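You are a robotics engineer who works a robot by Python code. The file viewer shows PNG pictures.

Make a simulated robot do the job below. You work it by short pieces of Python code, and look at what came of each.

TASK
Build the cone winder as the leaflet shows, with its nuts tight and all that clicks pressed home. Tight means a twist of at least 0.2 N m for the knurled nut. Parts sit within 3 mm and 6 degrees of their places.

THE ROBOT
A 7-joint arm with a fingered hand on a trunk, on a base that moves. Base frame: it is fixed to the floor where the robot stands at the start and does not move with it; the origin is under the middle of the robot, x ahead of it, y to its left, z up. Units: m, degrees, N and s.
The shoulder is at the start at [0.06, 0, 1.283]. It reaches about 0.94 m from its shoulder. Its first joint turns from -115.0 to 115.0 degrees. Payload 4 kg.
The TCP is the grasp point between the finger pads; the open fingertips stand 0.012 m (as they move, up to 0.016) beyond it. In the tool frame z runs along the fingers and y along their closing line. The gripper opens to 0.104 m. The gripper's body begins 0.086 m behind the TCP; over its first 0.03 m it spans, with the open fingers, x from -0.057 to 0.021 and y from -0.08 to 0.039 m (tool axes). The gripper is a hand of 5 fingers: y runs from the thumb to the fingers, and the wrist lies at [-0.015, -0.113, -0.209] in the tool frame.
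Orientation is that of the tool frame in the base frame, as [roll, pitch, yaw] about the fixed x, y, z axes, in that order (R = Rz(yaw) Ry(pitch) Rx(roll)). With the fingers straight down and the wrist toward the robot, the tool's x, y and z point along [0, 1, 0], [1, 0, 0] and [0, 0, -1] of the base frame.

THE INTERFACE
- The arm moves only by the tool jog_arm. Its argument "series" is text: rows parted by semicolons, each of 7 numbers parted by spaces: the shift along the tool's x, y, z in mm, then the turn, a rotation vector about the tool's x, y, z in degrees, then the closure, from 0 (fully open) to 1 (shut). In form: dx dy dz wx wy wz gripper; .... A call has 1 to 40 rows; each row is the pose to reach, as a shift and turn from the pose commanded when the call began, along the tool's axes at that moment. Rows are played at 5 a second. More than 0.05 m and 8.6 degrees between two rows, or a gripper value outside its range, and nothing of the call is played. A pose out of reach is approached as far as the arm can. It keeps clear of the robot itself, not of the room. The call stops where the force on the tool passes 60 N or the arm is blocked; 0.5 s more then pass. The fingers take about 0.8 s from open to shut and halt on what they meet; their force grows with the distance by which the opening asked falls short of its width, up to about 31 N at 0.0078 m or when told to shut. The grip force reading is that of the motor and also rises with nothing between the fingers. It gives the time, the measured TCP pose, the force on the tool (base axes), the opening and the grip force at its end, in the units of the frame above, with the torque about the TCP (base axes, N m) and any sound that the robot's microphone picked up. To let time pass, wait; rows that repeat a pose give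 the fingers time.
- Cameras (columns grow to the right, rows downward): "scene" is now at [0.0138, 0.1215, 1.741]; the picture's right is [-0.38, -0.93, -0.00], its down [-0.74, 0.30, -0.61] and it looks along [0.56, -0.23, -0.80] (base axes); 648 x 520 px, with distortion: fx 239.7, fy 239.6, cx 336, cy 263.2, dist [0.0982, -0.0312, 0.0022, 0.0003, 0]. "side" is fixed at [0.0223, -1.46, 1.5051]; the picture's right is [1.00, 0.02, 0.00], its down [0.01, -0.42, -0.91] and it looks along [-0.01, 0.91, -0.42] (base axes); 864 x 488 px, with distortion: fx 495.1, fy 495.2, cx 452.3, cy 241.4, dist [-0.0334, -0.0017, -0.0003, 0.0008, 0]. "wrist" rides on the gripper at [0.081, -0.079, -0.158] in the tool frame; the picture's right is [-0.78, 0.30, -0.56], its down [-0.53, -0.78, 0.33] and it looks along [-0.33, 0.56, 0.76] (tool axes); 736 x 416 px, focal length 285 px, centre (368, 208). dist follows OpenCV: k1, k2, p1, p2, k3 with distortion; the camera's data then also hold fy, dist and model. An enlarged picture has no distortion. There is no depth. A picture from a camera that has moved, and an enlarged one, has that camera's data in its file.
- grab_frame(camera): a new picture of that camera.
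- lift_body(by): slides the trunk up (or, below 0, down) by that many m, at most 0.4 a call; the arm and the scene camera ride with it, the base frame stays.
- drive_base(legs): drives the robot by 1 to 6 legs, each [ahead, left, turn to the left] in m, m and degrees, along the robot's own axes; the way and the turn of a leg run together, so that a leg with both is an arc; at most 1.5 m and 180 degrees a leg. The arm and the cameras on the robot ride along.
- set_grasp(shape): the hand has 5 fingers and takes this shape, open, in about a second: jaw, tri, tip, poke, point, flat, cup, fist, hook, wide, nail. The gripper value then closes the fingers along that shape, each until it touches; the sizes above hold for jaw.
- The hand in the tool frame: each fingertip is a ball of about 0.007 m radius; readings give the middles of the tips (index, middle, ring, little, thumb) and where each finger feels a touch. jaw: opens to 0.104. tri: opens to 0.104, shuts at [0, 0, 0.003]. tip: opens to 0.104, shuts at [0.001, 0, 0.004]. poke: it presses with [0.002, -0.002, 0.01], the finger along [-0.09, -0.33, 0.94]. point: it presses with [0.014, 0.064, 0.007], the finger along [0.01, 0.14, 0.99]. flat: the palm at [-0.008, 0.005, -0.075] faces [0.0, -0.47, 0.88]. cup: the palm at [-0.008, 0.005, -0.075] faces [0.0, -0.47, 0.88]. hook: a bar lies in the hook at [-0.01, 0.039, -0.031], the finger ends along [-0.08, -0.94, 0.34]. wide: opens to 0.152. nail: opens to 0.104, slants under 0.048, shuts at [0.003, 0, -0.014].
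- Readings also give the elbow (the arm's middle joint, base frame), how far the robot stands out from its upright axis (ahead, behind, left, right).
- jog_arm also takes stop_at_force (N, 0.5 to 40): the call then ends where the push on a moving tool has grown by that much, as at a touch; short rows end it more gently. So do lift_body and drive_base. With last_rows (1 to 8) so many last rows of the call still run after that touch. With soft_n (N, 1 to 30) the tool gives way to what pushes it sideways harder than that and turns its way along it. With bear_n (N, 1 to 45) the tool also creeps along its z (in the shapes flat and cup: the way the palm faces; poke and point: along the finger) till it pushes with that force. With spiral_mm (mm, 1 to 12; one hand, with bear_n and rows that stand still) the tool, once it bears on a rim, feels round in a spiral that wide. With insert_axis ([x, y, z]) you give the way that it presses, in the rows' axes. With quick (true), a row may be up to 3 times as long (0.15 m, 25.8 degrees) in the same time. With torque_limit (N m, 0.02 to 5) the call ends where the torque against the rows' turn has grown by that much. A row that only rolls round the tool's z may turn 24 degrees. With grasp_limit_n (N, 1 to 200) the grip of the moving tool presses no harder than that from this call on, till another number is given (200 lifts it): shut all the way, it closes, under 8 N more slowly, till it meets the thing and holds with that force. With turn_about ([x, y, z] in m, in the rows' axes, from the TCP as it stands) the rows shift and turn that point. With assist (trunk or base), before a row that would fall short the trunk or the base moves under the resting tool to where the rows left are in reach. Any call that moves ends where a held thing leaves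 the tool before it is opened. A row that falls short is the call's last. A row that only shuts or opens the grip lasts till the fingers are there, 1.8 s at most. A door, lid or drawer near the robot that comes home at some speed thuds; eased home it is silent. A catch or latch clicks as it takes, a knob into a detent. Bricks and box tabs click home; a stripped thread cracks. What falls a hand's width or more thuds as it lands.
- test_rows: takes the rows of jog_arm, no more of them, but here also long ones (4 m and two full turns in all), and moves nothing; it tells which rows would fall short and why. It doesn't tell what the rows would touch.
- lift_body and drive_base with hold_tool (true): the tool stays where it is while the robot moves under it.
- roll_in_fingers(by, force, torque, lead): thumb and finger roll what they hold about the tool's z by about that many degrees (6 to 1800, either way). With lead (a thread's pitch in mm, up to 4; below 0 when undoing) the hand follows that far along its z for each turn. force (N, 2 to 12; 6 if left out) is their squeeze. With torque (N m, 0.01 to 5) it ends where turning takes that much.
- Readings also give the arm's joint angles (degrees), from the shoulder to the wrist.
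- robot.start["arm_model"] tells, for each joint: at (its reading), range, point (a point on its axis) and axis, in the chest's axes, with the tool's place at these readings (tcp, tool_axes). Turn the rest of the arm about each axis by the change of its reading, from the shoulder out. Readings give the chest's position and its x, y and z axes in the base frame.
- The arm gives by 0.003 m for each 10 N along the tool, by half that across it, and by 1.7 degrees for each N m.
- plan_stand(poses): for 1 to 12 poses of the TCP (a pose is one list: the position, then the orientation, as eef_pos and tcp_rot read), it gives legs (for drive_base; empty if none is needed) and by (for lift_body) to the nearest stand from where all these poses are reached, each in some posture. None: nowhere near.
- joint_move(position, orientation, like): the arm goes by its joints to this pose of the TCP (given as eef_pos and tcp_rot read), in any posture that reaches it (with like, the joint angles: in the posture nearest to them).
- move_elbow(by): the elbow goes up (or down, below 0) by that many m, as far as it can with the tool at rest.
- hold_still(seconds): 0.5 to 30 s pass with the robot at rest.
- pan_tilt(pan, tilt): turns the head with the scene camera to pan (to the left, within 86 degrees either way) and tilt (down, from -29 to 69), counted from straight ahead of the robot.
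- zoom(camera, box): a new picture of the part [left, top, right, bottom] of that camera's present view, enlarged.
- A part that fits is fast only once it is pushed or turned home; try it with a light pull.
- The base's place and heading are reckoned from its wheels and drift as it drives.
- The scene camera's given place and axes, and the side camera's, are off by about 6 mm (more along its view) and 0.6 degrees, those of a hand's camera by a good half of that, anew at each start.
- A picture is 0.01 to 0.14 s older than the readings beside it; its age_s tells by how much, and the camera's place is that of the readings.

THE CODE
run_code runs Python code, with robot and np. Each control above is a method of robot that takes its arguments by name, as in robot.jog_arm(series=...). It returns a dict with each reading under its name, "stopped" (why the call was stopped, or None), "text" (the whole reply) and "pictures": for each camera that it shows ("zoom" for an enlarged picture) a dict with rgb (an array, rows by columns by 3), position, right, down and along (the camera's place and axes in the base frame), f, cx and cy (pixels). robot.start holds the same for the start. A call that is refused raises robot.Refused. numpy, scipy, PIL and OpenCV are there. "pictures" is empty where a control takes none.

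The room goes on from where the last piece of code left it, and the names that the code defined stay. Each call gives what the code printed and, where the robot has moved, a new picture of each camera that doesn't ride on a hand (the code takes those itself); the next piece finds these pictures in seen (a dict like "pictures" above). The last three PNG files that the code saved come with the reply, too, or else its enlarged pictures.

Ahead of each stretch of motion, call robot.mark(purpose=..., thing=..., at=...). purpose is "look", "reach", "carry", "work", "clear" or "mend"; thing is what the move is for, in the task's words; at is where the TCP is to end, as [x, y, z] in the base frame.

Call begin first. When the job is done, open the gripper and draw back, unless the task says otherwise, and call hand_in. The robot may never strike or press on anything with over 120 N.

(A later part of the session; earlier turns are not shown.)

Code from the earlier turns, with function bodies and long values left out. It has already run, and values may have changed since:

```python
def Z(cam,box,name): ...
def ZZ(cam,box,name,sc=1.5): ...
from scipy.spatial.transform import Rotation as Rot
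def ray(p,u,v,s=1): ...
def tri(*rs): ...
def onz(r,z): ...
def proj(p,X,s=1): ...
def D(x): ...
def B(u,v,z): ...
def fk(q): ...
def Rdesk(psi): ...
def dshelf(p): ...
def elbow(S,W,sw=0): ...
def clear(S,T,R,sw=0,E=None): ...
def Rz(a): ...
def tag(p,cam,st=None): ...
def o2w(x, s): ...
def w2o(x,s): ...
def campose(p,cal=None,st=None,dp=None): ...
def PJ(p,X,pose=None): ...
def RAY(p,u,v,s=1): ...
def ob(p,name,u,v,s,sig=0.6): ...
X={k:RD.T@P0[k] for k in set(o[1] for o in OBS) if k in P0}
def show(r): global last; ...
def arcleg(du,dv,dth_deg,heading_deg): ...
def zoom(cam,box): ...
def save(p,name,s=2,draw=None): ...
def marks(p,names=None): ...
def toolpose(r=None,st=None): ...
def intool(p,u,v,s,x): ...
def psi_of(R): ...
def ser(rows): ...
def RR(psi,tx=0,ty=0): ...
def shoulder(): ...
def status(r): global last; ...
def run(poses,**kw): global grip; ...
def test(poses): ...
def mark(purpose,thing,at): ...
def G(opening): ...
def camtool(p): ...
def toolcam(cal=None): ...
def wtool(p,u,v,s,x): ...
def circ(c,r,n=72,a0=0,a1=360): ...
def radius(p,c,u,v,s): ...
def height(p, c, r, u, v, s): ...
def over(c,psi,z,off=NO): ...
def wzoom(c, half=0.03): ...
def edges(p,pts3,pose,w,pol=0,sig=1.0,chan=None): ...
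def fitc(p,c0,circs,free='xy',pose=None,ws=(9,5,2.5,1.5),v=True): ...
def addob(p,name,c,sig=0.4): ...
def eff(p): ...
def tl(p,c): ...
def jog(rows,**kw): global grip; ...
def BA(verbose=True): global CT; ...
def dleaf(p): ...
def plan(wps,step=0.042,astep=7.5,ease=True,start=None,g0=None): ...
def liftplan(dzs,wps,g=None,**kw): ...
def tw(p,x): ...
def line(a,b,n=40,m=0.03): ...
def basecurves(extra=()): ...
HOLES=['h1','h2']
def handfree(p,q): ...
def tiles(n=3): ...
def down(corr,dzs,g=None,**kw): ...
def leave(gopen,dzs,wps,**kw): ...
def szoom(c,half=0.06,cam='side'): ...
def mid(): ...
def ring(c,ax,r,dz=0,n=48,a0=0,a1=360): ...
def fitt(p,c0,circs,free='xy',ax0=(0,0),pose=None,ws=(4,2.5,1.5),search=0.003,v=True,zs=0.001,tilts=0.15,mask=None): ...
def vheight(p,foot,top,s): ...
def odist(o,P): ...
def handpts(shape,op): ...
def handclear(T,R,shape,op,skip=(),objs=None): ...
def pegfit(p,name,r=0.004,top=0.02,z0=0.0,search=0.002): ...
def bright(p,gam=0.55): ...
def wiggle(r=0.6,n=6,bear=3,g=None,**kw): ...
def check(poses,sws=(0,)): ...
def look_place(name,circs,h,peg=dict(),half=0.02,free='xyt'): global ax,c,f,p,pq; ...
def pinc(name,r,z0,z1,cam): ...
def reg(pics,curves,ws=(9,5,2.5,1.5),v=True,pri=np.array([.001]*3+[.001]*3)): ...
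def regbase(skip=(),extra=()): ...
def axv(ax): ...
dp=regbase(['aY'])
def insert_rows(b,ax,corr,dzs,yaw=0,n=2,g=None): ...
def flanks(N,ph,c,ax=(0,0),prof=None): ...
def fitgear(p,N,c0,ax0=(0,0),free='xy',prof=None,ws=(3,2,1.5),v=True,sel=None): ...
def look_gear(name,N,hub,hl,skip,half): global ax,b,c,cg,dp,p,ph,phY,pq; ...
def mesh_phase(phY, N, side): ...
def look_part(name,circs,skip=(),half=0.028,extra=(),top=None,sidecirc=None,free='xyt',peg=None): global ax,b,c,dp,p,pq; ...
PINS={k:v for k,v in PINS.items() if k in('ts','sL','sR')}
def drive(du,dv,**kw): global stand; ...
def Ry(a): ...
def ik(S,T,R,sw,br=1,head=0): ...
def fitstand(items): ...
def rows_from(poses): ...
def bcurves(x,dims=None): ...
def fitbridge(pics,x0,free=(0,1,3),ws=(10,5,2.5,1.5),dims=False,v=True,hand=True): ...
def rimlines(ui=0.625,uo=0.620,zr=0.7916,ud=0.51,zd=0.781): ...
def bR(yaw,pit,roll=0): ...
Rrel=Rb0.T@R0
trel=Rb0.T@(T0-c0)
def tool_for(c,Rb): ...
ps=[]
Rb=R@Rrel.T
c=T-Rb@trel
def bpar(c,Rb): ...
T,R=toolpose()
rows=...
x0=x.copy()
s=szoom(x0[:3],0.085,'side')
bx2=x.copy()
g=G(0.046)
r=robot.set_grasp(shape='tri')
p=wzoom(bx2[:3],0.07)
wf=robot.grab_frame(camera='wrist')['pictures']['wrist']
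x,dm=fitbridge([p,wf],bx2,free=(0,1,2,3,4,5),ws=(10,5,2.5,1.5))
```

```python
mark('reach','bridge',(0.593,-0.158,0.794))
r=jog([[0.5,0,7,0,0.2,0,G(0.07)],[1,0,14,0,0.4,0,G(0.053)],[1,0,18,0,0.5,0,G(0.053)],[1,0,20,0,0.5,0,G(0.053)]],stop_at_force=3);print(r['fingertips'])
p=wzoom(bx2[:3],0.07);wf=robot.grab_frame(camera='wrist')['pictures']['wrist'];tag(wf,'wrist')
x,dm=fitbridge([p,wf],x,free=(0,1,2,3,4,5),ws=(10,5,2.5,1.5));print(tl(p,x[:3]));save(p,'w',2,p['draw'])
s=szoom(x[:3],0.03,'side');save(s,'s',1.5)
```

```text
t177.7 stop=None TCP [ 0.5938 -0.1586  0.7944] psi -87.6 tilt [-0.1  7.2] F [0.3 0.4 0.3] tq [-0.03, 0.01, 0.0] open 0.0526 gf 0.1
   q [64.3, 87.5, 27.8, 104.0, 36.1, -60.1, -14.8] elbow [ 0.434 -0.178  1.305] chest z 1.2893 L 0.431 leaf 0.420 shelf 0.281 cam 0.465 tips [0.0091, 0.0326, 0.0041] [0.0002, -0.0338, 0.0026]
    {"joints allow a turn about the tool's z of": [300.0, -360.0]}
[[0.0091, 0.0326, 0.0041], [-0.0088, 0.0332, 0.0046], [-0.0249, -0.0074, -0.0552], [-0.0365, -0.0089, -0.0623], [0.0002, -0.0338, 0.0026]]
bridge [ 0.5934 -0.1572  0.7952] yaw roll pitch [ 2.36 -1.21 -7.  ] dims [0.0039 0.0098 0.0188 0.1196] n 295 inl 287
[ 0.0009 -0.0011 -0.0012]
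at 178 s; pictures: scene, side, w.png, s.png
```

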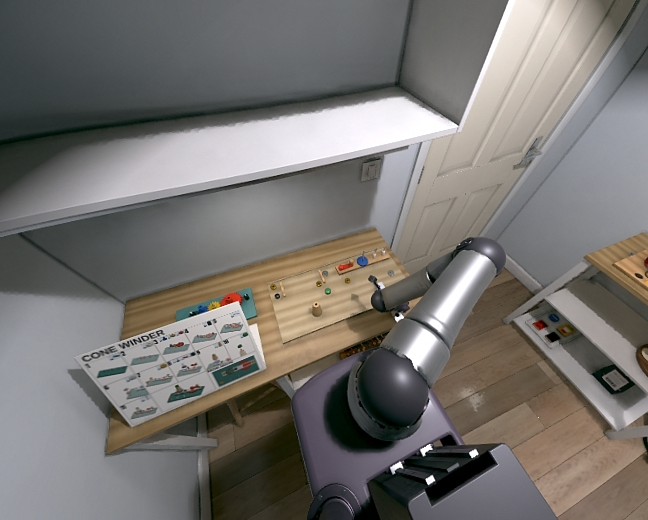

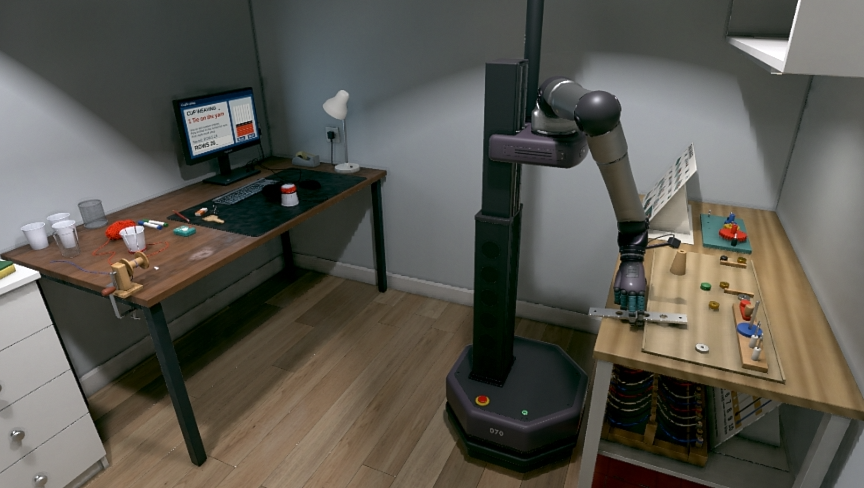

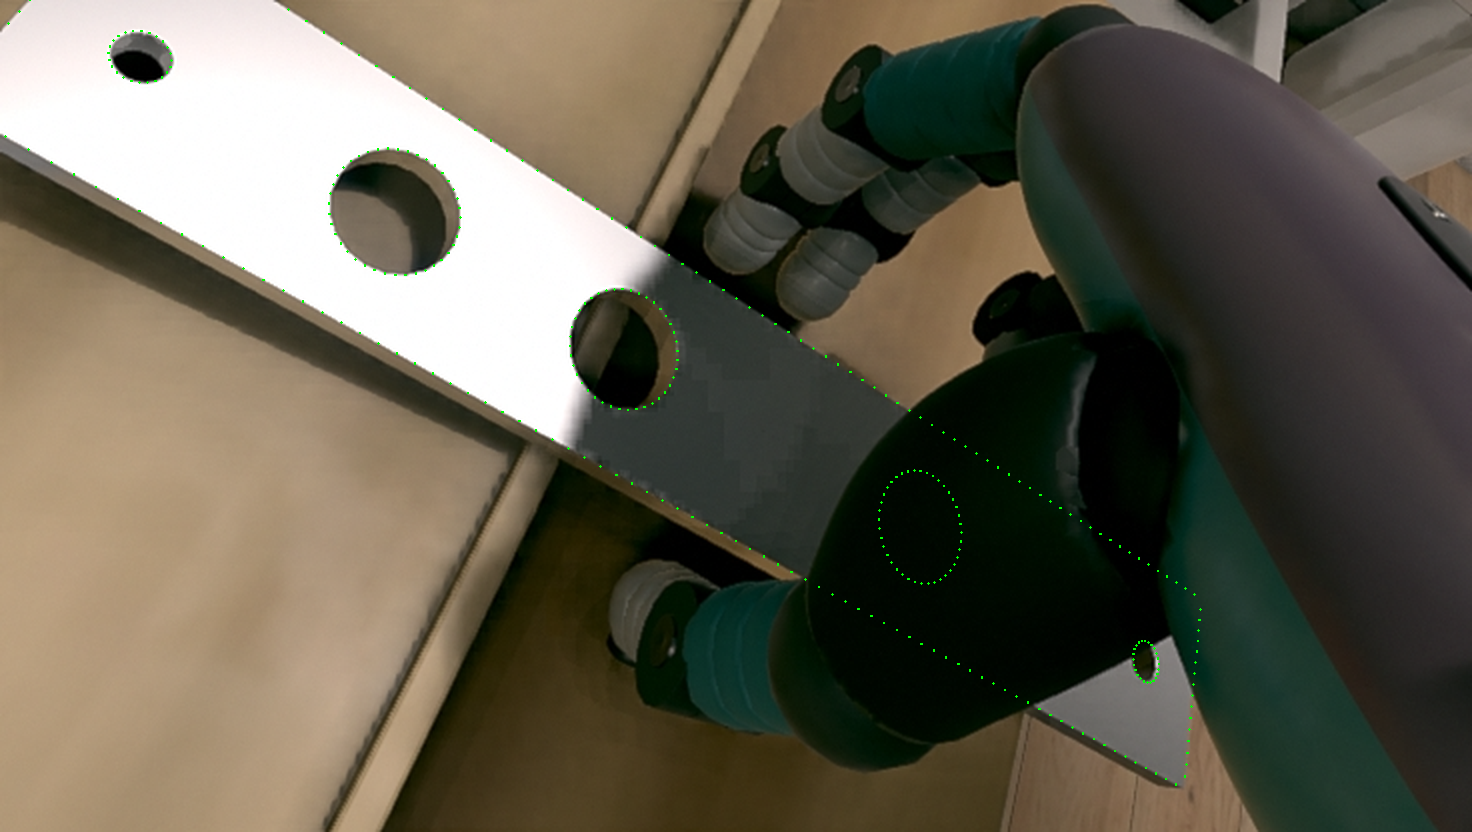

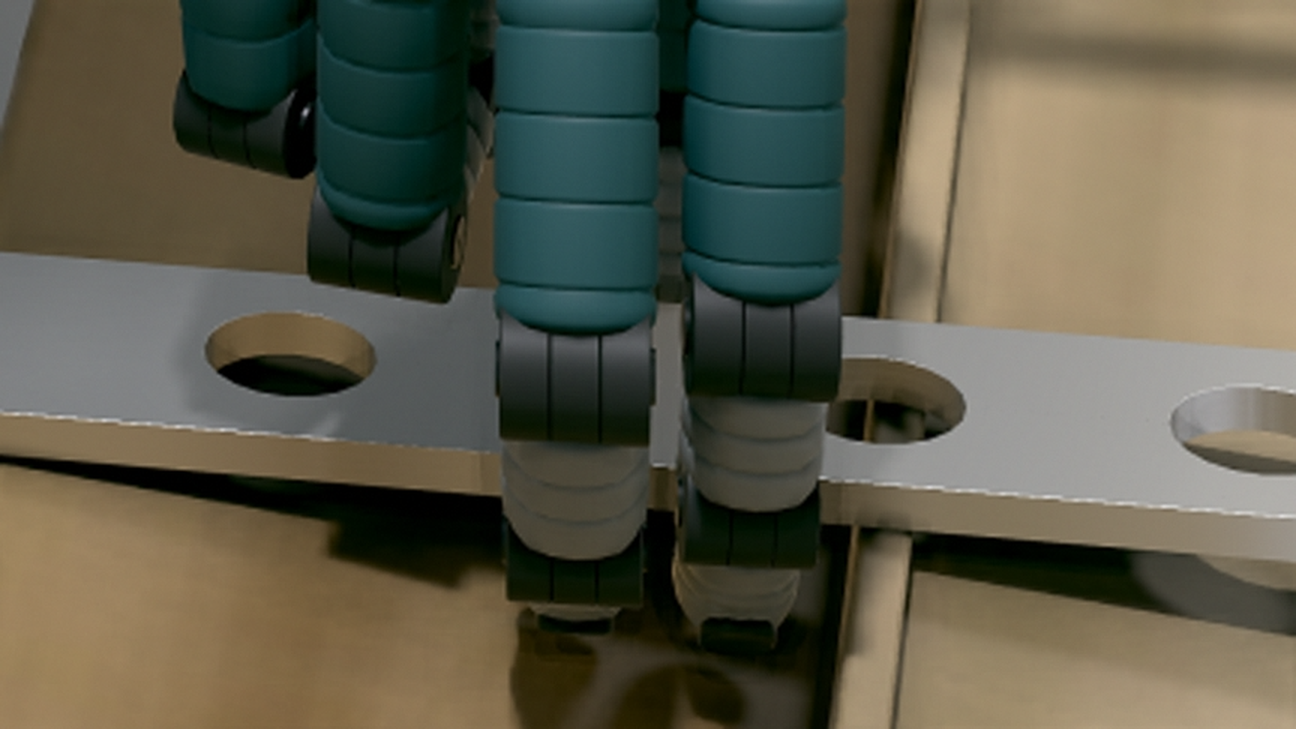

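```python
r=jog([[0,-0.5,0,0,0,0,1]],grasp_limit_n=16);print(r['fingertips'])
ok=sum(t is not None for t in r.get('touch',[]))>=3
if ok:
    mark('carry','bridge',(0.8744,0.5156,0.826))
    T,R=toolpose()
    r=jog([np.r_[R.T@np.array([0,0,dz]),0,wy,0,1] for dz,wy in [(5,0),(13,-1),(22,-3),(31,-5.5),(38,-7.2)]]);print(r['fingertips'])
    T,R=toolpose();x0=np.r_[T+R@[0.001,-0.0005,-0.001],np.radians(2.4),0,0]
    p=wzoom(x0[:3],0.07);wf=robot.grab_frame(camera='wrist')['pictures']['wrist'];tag(wf,'wrist')
    x,dm=fitbridge([p,wf],x0,free=(0,1,2,3,4,5),ws=(20,10,5,2.5,1.5));print(tl(p,x[:3]));save(p,'w',2,p['draw'])
    s=szoom(x0[:3],0.085,'side');save(s,'s',2,[(PJ(s,cv_),(0,255,0)) for cv_ in bcurves(x,dm)[0]])
```

```text
t179.6 stop=None TCP [ 0.5928 -0.1588  0.7943] psi -87.6 tilt [-0.1  7.2] F [ 0.1 -0.4 -0.3] tq [-0.04, -0.01, -0.01] open 0.0324 gf 16.3
   q [64.2, 87.6, 27.8, 103.9, 36.1, -60.1, -14.8] elbow [ 0.434 -0.178  1.305] chest z 1.2893 L 0.431 leaf 0.420 shelf 0.281 cam 0.465 tips [0.0084, 0.0224, 0.004] [-0.001, -0.025, 0.0026]
    {'touch': [[0.0086, 0.0176, 0.0031], [-0.0088, 0.0182, 0.0033], None, None, [0.0, -0.0204, 0.003]], "joints allow a turn about the tool's z of": [300.0, -360.0]}
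[[0.0084, 0.0224, 0.004], [-0.0088, 0.0226, 0.0036], [-0.0238, -0.0072, -0.0624], [-0.036, -0.0079, -0.067], [-0.001, -0.025, 0.0026]]
t181.4 stop=None TCP [ 0.5947 -0.1578  0.8323] psi -87.9 tilt [0.1 0.2] F [-0.4  0.4 -2.2] tq [-0.01, 0.0, 0.0] open 0.0327 gf 15.9
   q [61.6, 81.0, 30.1, 105.9, 49.7, -60.8, -24.8] elbow [ 0.448 -0.169  1.345] chest z 1.2915 L 0.424 leaf 0.418 shelf 0.252 cam 0.464 tips [0.0092, 0.0222, 0.0044] [-0.001, -0.025, 0.0026]
    {'touch': [[0.0088, 0.018, 0.0011], [-0.009, 0.0178, 0.003], None, None, [-0.0005, -0.0202, 0.0024]], "joints allow a turn about the tool's z of": [300.0, -260.0]}
[[0.0092, 0.0222, 0.0044], [-0.0079, 0.0229, 0.004], [-0.0247, -0.0054, -0.0653], [-0.0371, -0.0051, -0.0705], [-0.001, -0.025, 0.0026]]
bridge [ 0.5934 -0.1575  0.8345] yaw roll pitch [ 2.71 -2.2  -2.75] dims [0.0039 0.0098 0.0188 0.1196] n 289 inl 289
[ 0.0006 -0.0009 -0.0018]
at 181 s; pictures: scene, side, w.png, s.png
```

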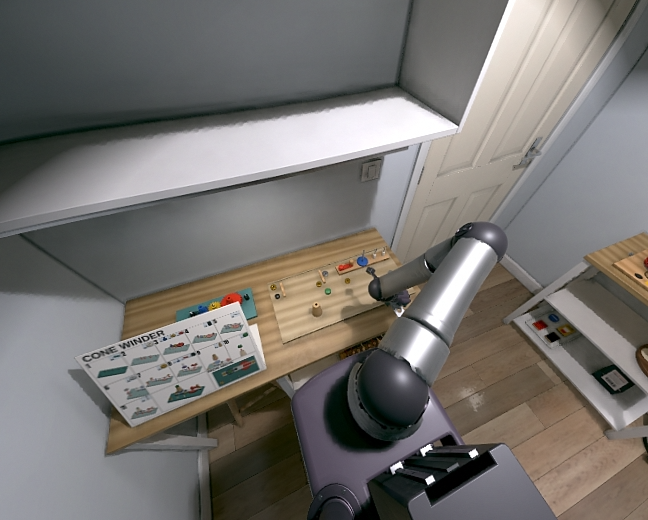

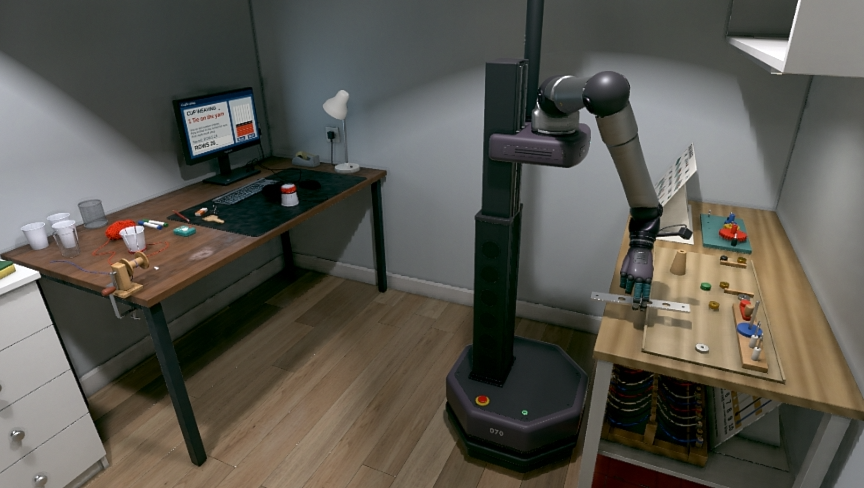

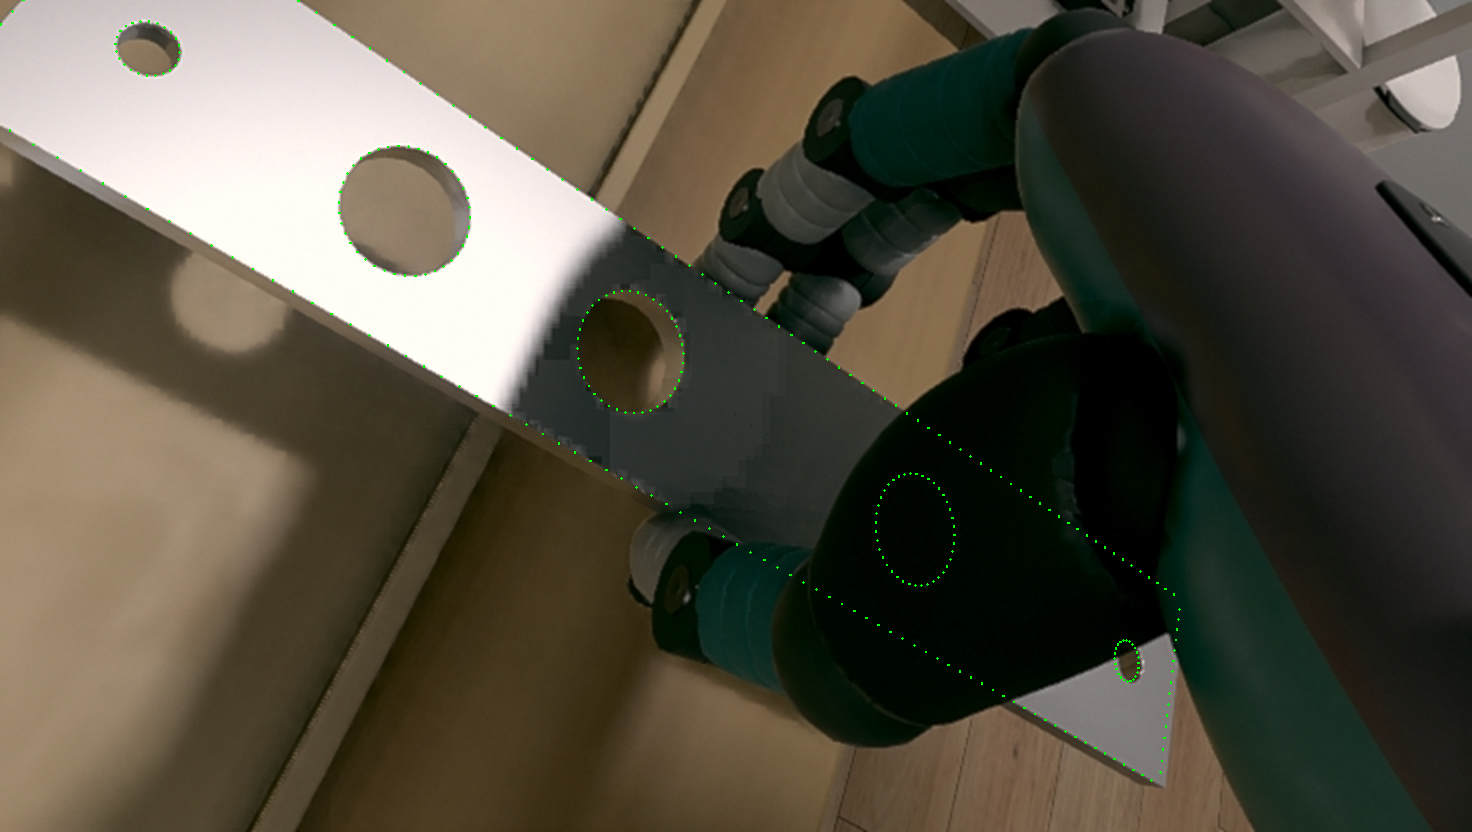

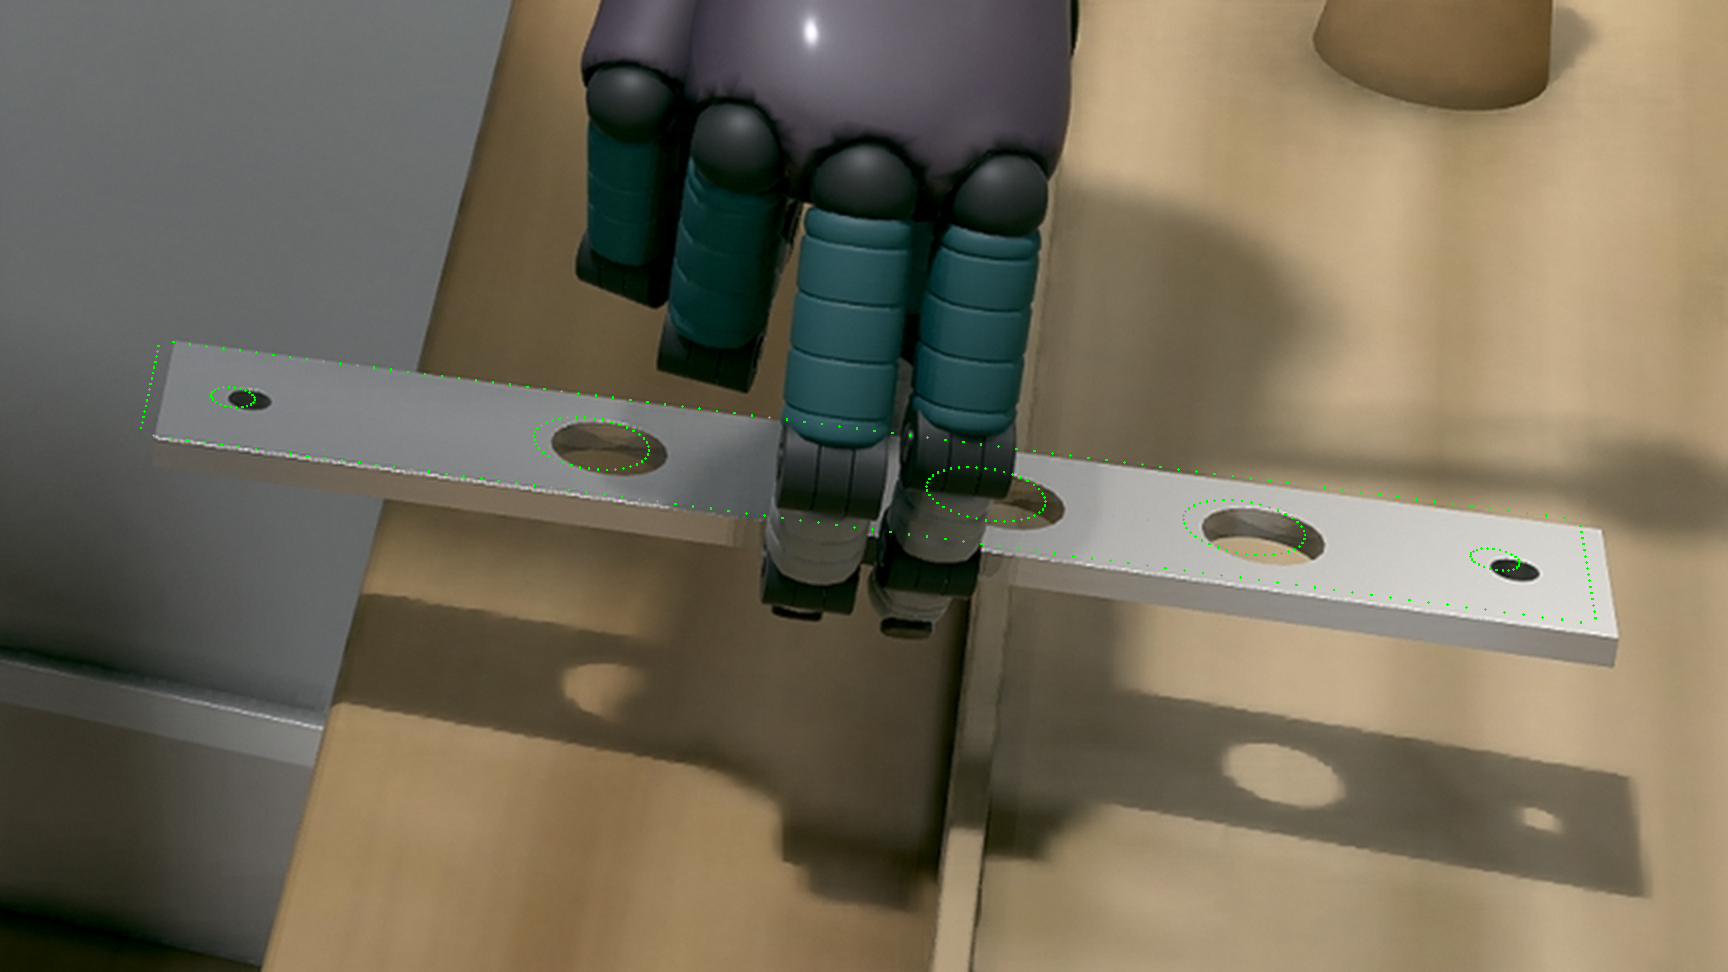

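```python
print(shoulder())
for vs in (0.27,0.35,0.43,0.51):
    for zs in (1.29,1.39):
        out=[]
        for zt,tx in ((0.826,0),(0.826,2),(0.833,2),(0.826,4)):
            for sw in (0,25):
                c=clear(np.array([0.282,vs,zs]),np.array([0.8744,0.5156,zt]),RR(0,tx,0),sw);out.append('%.3f'%c[1])
        print(vs,zs,'L %.3f shelf %.3f cam %.3f'%(c[0],c[2],c[3]),out)
T,R=toolpose();Rb=bR(x[3],x[5],x[4]);print('plate in tool',np.degrees(Rot.from_matrix(R.T@Rb@np.diag([1,-1,-1])).as_rotvec()))
```

```text
[0.2837 0.134  1.2914]
0.27 1.29 L 0.599 shelf 0.105 cam 0.099 ['0.001', '0.002', '0.008', '0.010', '0.011', '0.013', '0.015', '0.017']
0.27 1.39 L 0.647 shelf 0.113 cam 0.099 ['0.000', '0.001', '0.008', '0.009', '0.011', '0.012', '0.015', '0.016']
0.35 1.29 L 0.573 shelf 0.092 cam 0.099 ['0.002', '0.003', '0.010', '0.011', '0.013', '0.014', '0.018', '0.018']
0.35 1.39 L 0.623 shelf 0.092 cam 0.099 ['0.003', '0.003', '0.010', '0.011', '0.013', '0.014', '0.018', '0.018']
0.43 1.29 L 0.557 shelf 0.091 cam 0.099 ['0.004', '0.003', '0.011', '0.011', '0.014', '0.014', '0.019', '0.018']
0.43 1.39 L 0.608 shelf 0.086 cam 0.099 ['0.004', '0.004', '0.012', '0.011', '0.015', '0.014', '0.019', '0.019']
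0.51 1.29 L 0.553 shelf 0.100 cam 0.099 ['0.004', '0.002', '0.011', '0.010', '0.014', '0.013', '0.019', '0.017']
0.51 1.39 L 0.604 shelf 0.092 cam 0.099 ['0.004', '0.003', '0.012', '0.011', '0.015', '0.014', '0.020', '0.018']
plate in tool [-2.2882  2.5608 -0.6075]
at 181 s; pictures: none, as the robot has not moved
```

```python
Trel_b=(tl(p,x[:3]).copy(),R.T@Rb)
mark('carry','bridge',(0.8744,0.5156,0.83))
r=drive(0.0,0.146)
print(X.keys())
s=szoom(np.array([0.82,0.25,0.79]),0.14,'scene');save(s,'s',2,marks(s,['nut1','nut2','green','black','cone','sR','disc1']) if False else None)
```

```text
t183.2 stop=None TCP [ 0.5943 -0.015   0.8325] psi -87.9 tilt [0.1 0.2] F [ 0.2 -0.5 -2.5] tq [-0.02, 0.01, -0.01] open 0.0327 gf 16.1
   q [61.5, 81.0, 30.1, 105.9, 49.7, -60.8, -24.8] elbow [ 0.445 -0.025  1.345] chest z 1.2908 L 0.422 leaf 0.282 shelf 0.254 cam 0.321 tips [0.0092, 0.0222, 0.0044] [-0.001, -0.025, 0.0026]
    {'touch': [[0.0088, 0.0181, 0.003], [-0.0092, 0.0181, 0.0025], None, None, [0.0006, -0.0196, 0.003]]}
base at [0.2259 0.273  0.    ] [0.3123, 0.1688, -21.5]
dict_keys(['g1', 'footBR', 'nut2', 'nut1', 'rackFL', 'baseFR', 'cone', 'spindle', 'rackFR', 'leafTL', 'yellow', 'deskBL', 'red', 'disc2', 'w1', 'w2', 'leafTR', 'nut3', 'leafBR', 'br1', 'brA', 'disc1', 'baseBR', 'brB', 'sp1', 'g2', 'br2', 'br3', 'blue', 'rackBR', 'trayFR', 'w3', 'sp2', 'w3b', 'tsT', 'sLT', 'aBT', 'aYT', 'aRT', 'ts', 'h1', 'h2', 'sL', 'aB', 'aY', 'aR', 'cFL', 'cBL', 'sRT', 'sR', 'w2b'])
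at 183 s; pictures: scene, side, s.png
```

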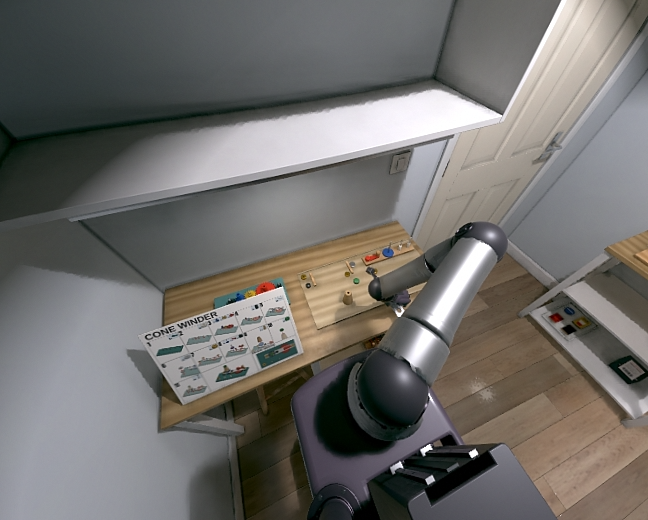

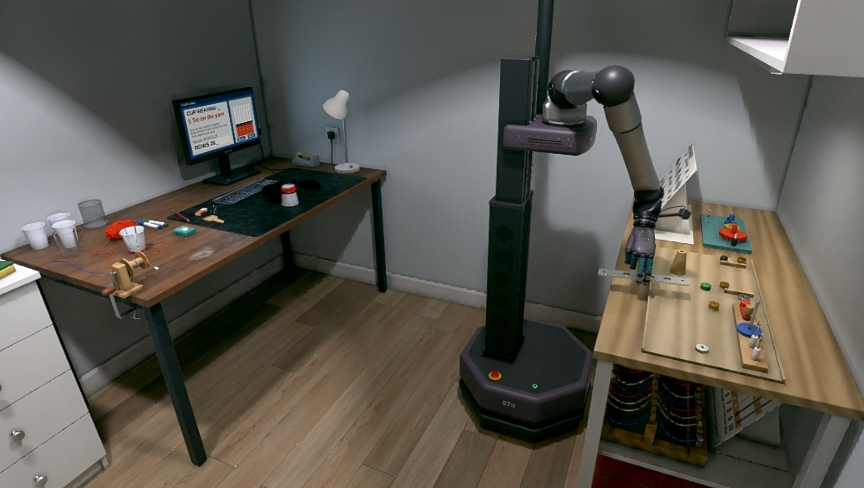

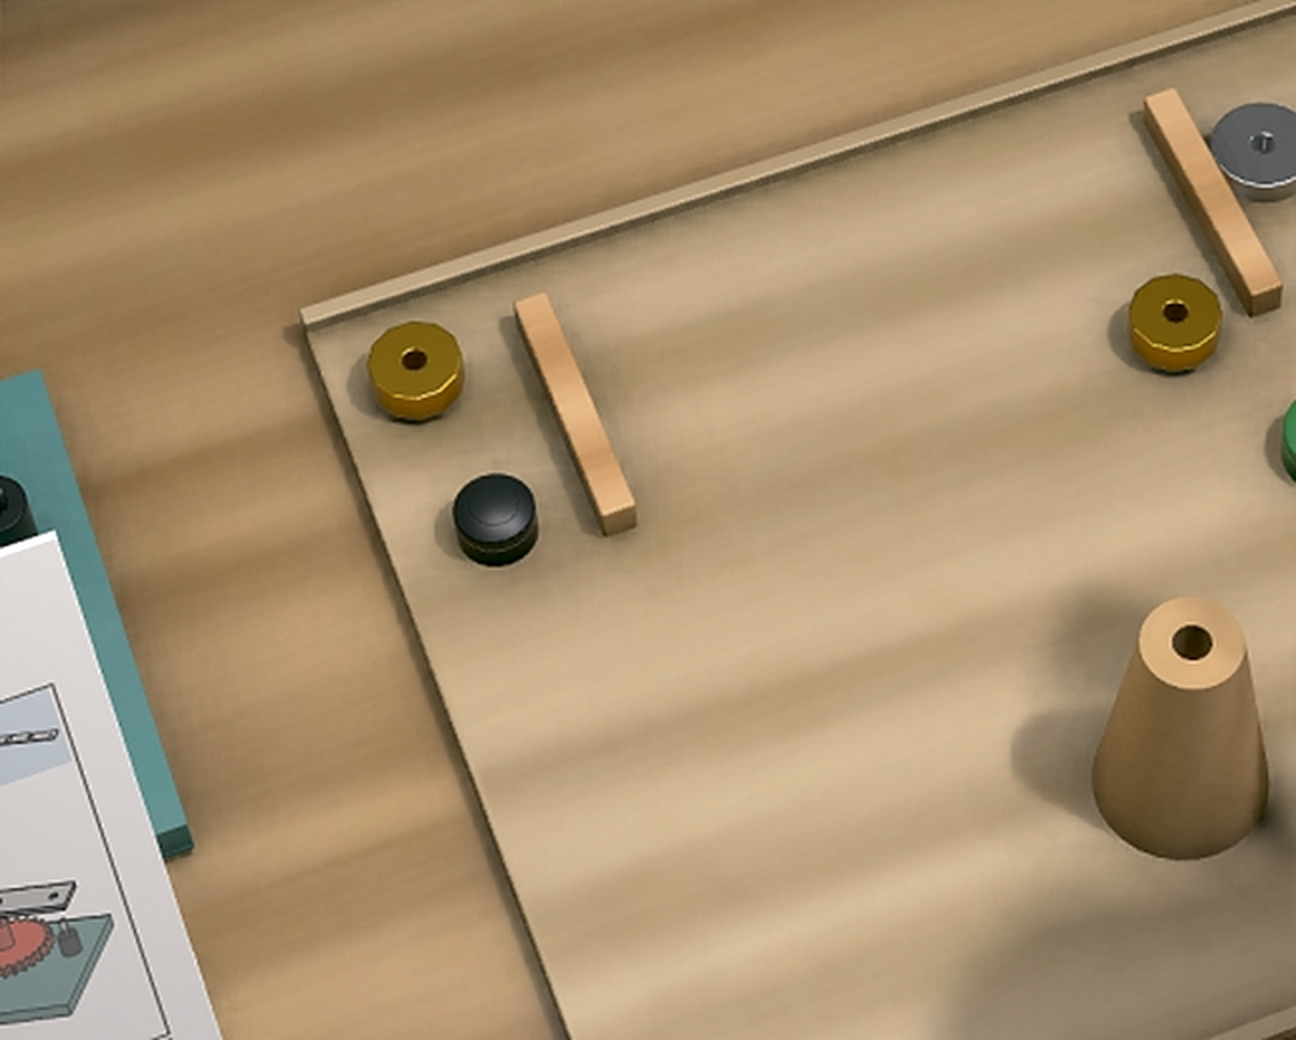

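```python
print({k:np.round(X[k],4) for k in('nut1','nut2','cone','disc1','baseFR','leafTR','nut3','disc2','spindle','g1','g2')})
fitstand([(s,'nut1',(414,359),2),(s,'nut2',(1176,313),2),(s,'cone',(1192,642),2),(s,'disc1',(1262,144),2),(s,'baseFR',(187,824),2)])
sd=szoom(np.array([0.874,0.5,0.82]),0.06,'side');save(sd,'sd',1.5)
TX,TY=2.8,-2.3
ps=plan([(0.615,-0.005,0.875,-82,1,0.1,0),(0.73,0.07,0.925,-50,1,1,-0.8),(0.855,0.21,0.935,-12,1,2.5,-2),(0.8744,0.38,0.925,-1,1,TX,TY),(0.8744,0.5156,0.872,-0.9,1,TX,TY)],step=0.036,astep=6.5)
check(ps,(0,30,60));r=test(ps)
print(np.round([[*t,psi_of(R_)] for t,R_,g in ps],3))
```

```text
{'nut1': array([0.8873, 0.2935, 0.8007]), 'nut2': array([0.8224, 0.095 , 0.8007]), 'cone': array([0.6973, 0.1496, 0.8567]), 'disc1': array([0.8689, 0.0469, 0.7946]), 'baseFR': array([0.7782, 0.3894, 0.7947]), 'leafTR': array([0.7107, 0.3975, 1.0429]), 'nut3': array([ 0.7875, -0.0351,  0.8007]), 'disc2': array([ 0.7511, -0.2477,  0.7948]), 'spindle': array([ 0.8591, -0.1473,  0.8872]), 'g1': array([ 0.8589, -0.2122,  0.8627]), 'g2': array([ 0.8586, -0.2621,  0.8628])}
stand 4 moved [0.0011 0.001  0.003 ] res [ 0.   0.4 -0.2 -0.4 -0.4 -0.2 -0.1  1.3  0.9 -0.4] base at [0.227  0.2723 0.    ]
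sw 0 rows 23 Lmax 0.576  forearm-leaflet 0.035  shelf 0.062  cam 0.086
sw 30 rows 23 Lmax 0.576  forearm-leaflet 0.035  shelf 0.067  cam 0.086
sw 60 rows 23 Lmax 0.576  forearm-leaflet 0.035  shelf 0.107  cam 0.086
test: every row is in reach
fingertips at the last pose, as now bent (base frame): [[1.026, 0.157, 0.866], [1.021, 0.141, 0.867], [0.992, 0.137, 0.938], [0.988, 0.126, 0.943], [0.979, 0.166, 0.87]]
[[  0.602  -0.012   0.851 -85.954]
 [  0.619  -0.003   0.879 -80.841]
 [  0.641   0.01    0.895 -74.512]
 [  0.665   0.024   0.906 -68.185]
 [  0.688   0.039   0.915 -61.859]
 [  0.711   0.055   0.921 -55.535]
 [  0.733   0.072   0.925 -49.211]
 [  0.755   0.09    0.928 -42.89 ]
 [  0.777   0.108   0.93  -36.57 ]
 [  0.799   0.128   0.932 -30.253]
 [  0.82    0.149   0.933 -23.937]
 [  0.84    0.176   0.934 -17.629]
 [  0.854   0.208   0.935 -12.329]
 [  0.861   0.242   0.934  -8.704]
 [  0.867   0.277   0.933  -5.717]
 [  0.871   0.311   0.931  -3.351]
 [  0.873   0.346   0.928  -1.709]
 [  0.874   0.381   0.925  -1.055]
 [  0.874   0.415   0.918  -1.013]
 [  0.874   0.448   0.906  -0.983]
 [  0.874   0.48    0.891  -0.964]
 [  0.874   0.505   0.878  -0.957]
 [  0.874   0.516   0.872  -0.956]]
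at 183 s; pictures: scene, side, sd.png
```

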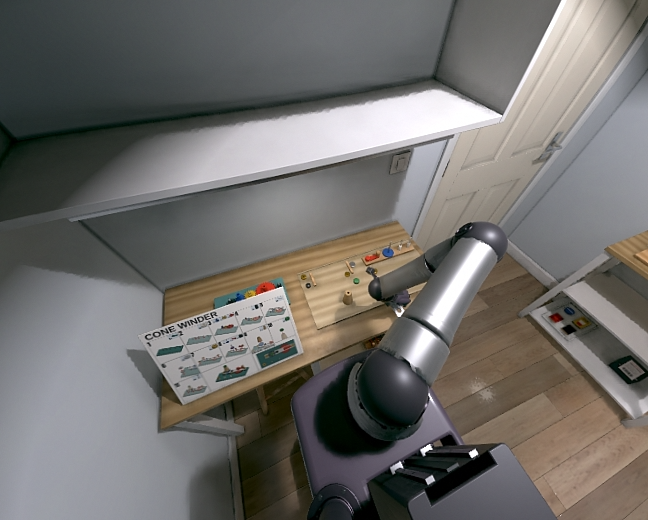

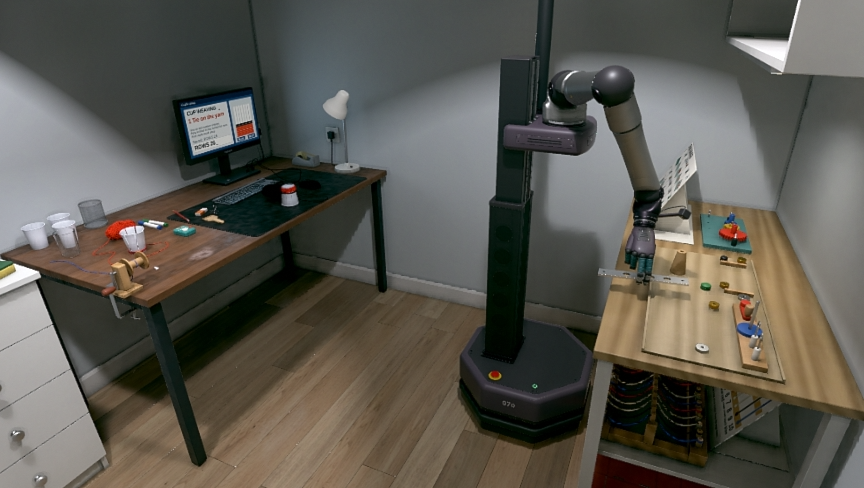

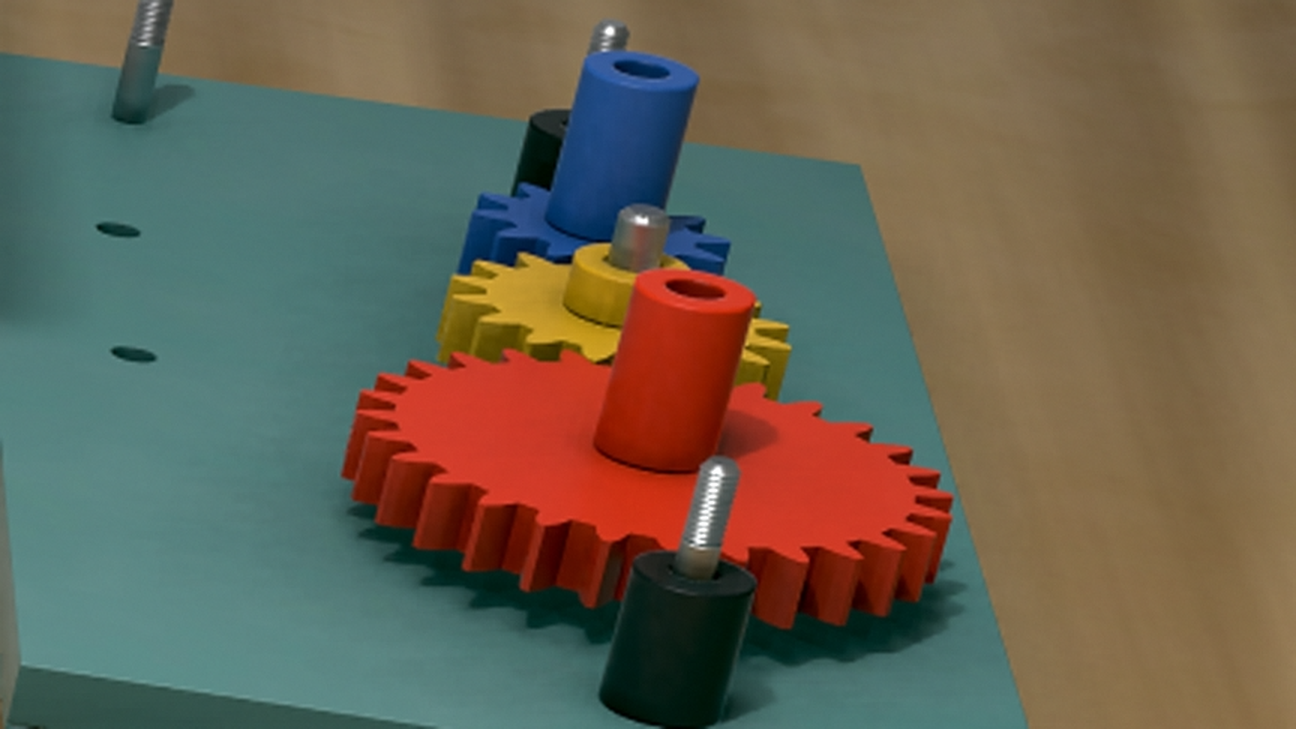

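```python
r=run(ps)
def look_bridge(half=0.07):
    global p,wf,x,dp
    T,R=toolpose();x0=bpar(T+R@Trel_b[0],R@Trel_b[1])
    p=wzoom(x0[:3],half);wf=robot.grab_frame(camera='wrist')['pictures']['wrist'];tag(wf,'wrist')
    x,dm=fitbridge([p,wf],x0,free=(0,1,2,3,4,5),ws=(10,5,2.5,1.5));print('in tool',tl(p,x[:3]))
look_bridge()
save(wf,'w',2,wf['draw'])
print(PINS,HOLES)
sd=szoom(np.array([0.874,0.5,0.84]),0.06,'side');save(sd,'sd',1.5)
```

```text
t188.7 stop=None TCP [0.8732 0.5174 0.8731] psi -0.9 tilt [ 2.9 -2.5] F [-0.2  0.3 -1. ] tq [-0.04, 0.02, 0.0] open 0.0076 gf 16.2
   q [-1.6, 85.1, 41.7, 69.8, 68.3, -42.2, -85.6] elbow [0.634 0.288 1.322] chest z 1.2921 L 0.575 leaf 0.035 shelf 0.092 cam 0.085 tips [0.0087, 0.009, 0.003] [0.002, -0.0063, 0.0009]
    {'touch': [[0.0092, 0.0047, 0.0011], [-0.0079, 0.0044, 0.0014], None, None, [0.0019, -0.0009, -0.0005]], "joints allow a turn about the tool's z of": [70.0, -30.0]}
bridge [0.8708 0.5176 0.8758] yaw roll pitch [86.97  1.82  6.78] dims [0.0039 0.0098 0.0188 0.1196] n 98 inl 73
in tool [-0.0005 -0.0026 -0.0051]
{'ts': (0.003, 0.001, 0.027), 'sL': (0.003, 0.026, 0.041), 'sR': (0.003, 0.001, 0.041)} ['h1', 'h2']
at 189 s; pictures: scene, side, w.png, sd.png
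```

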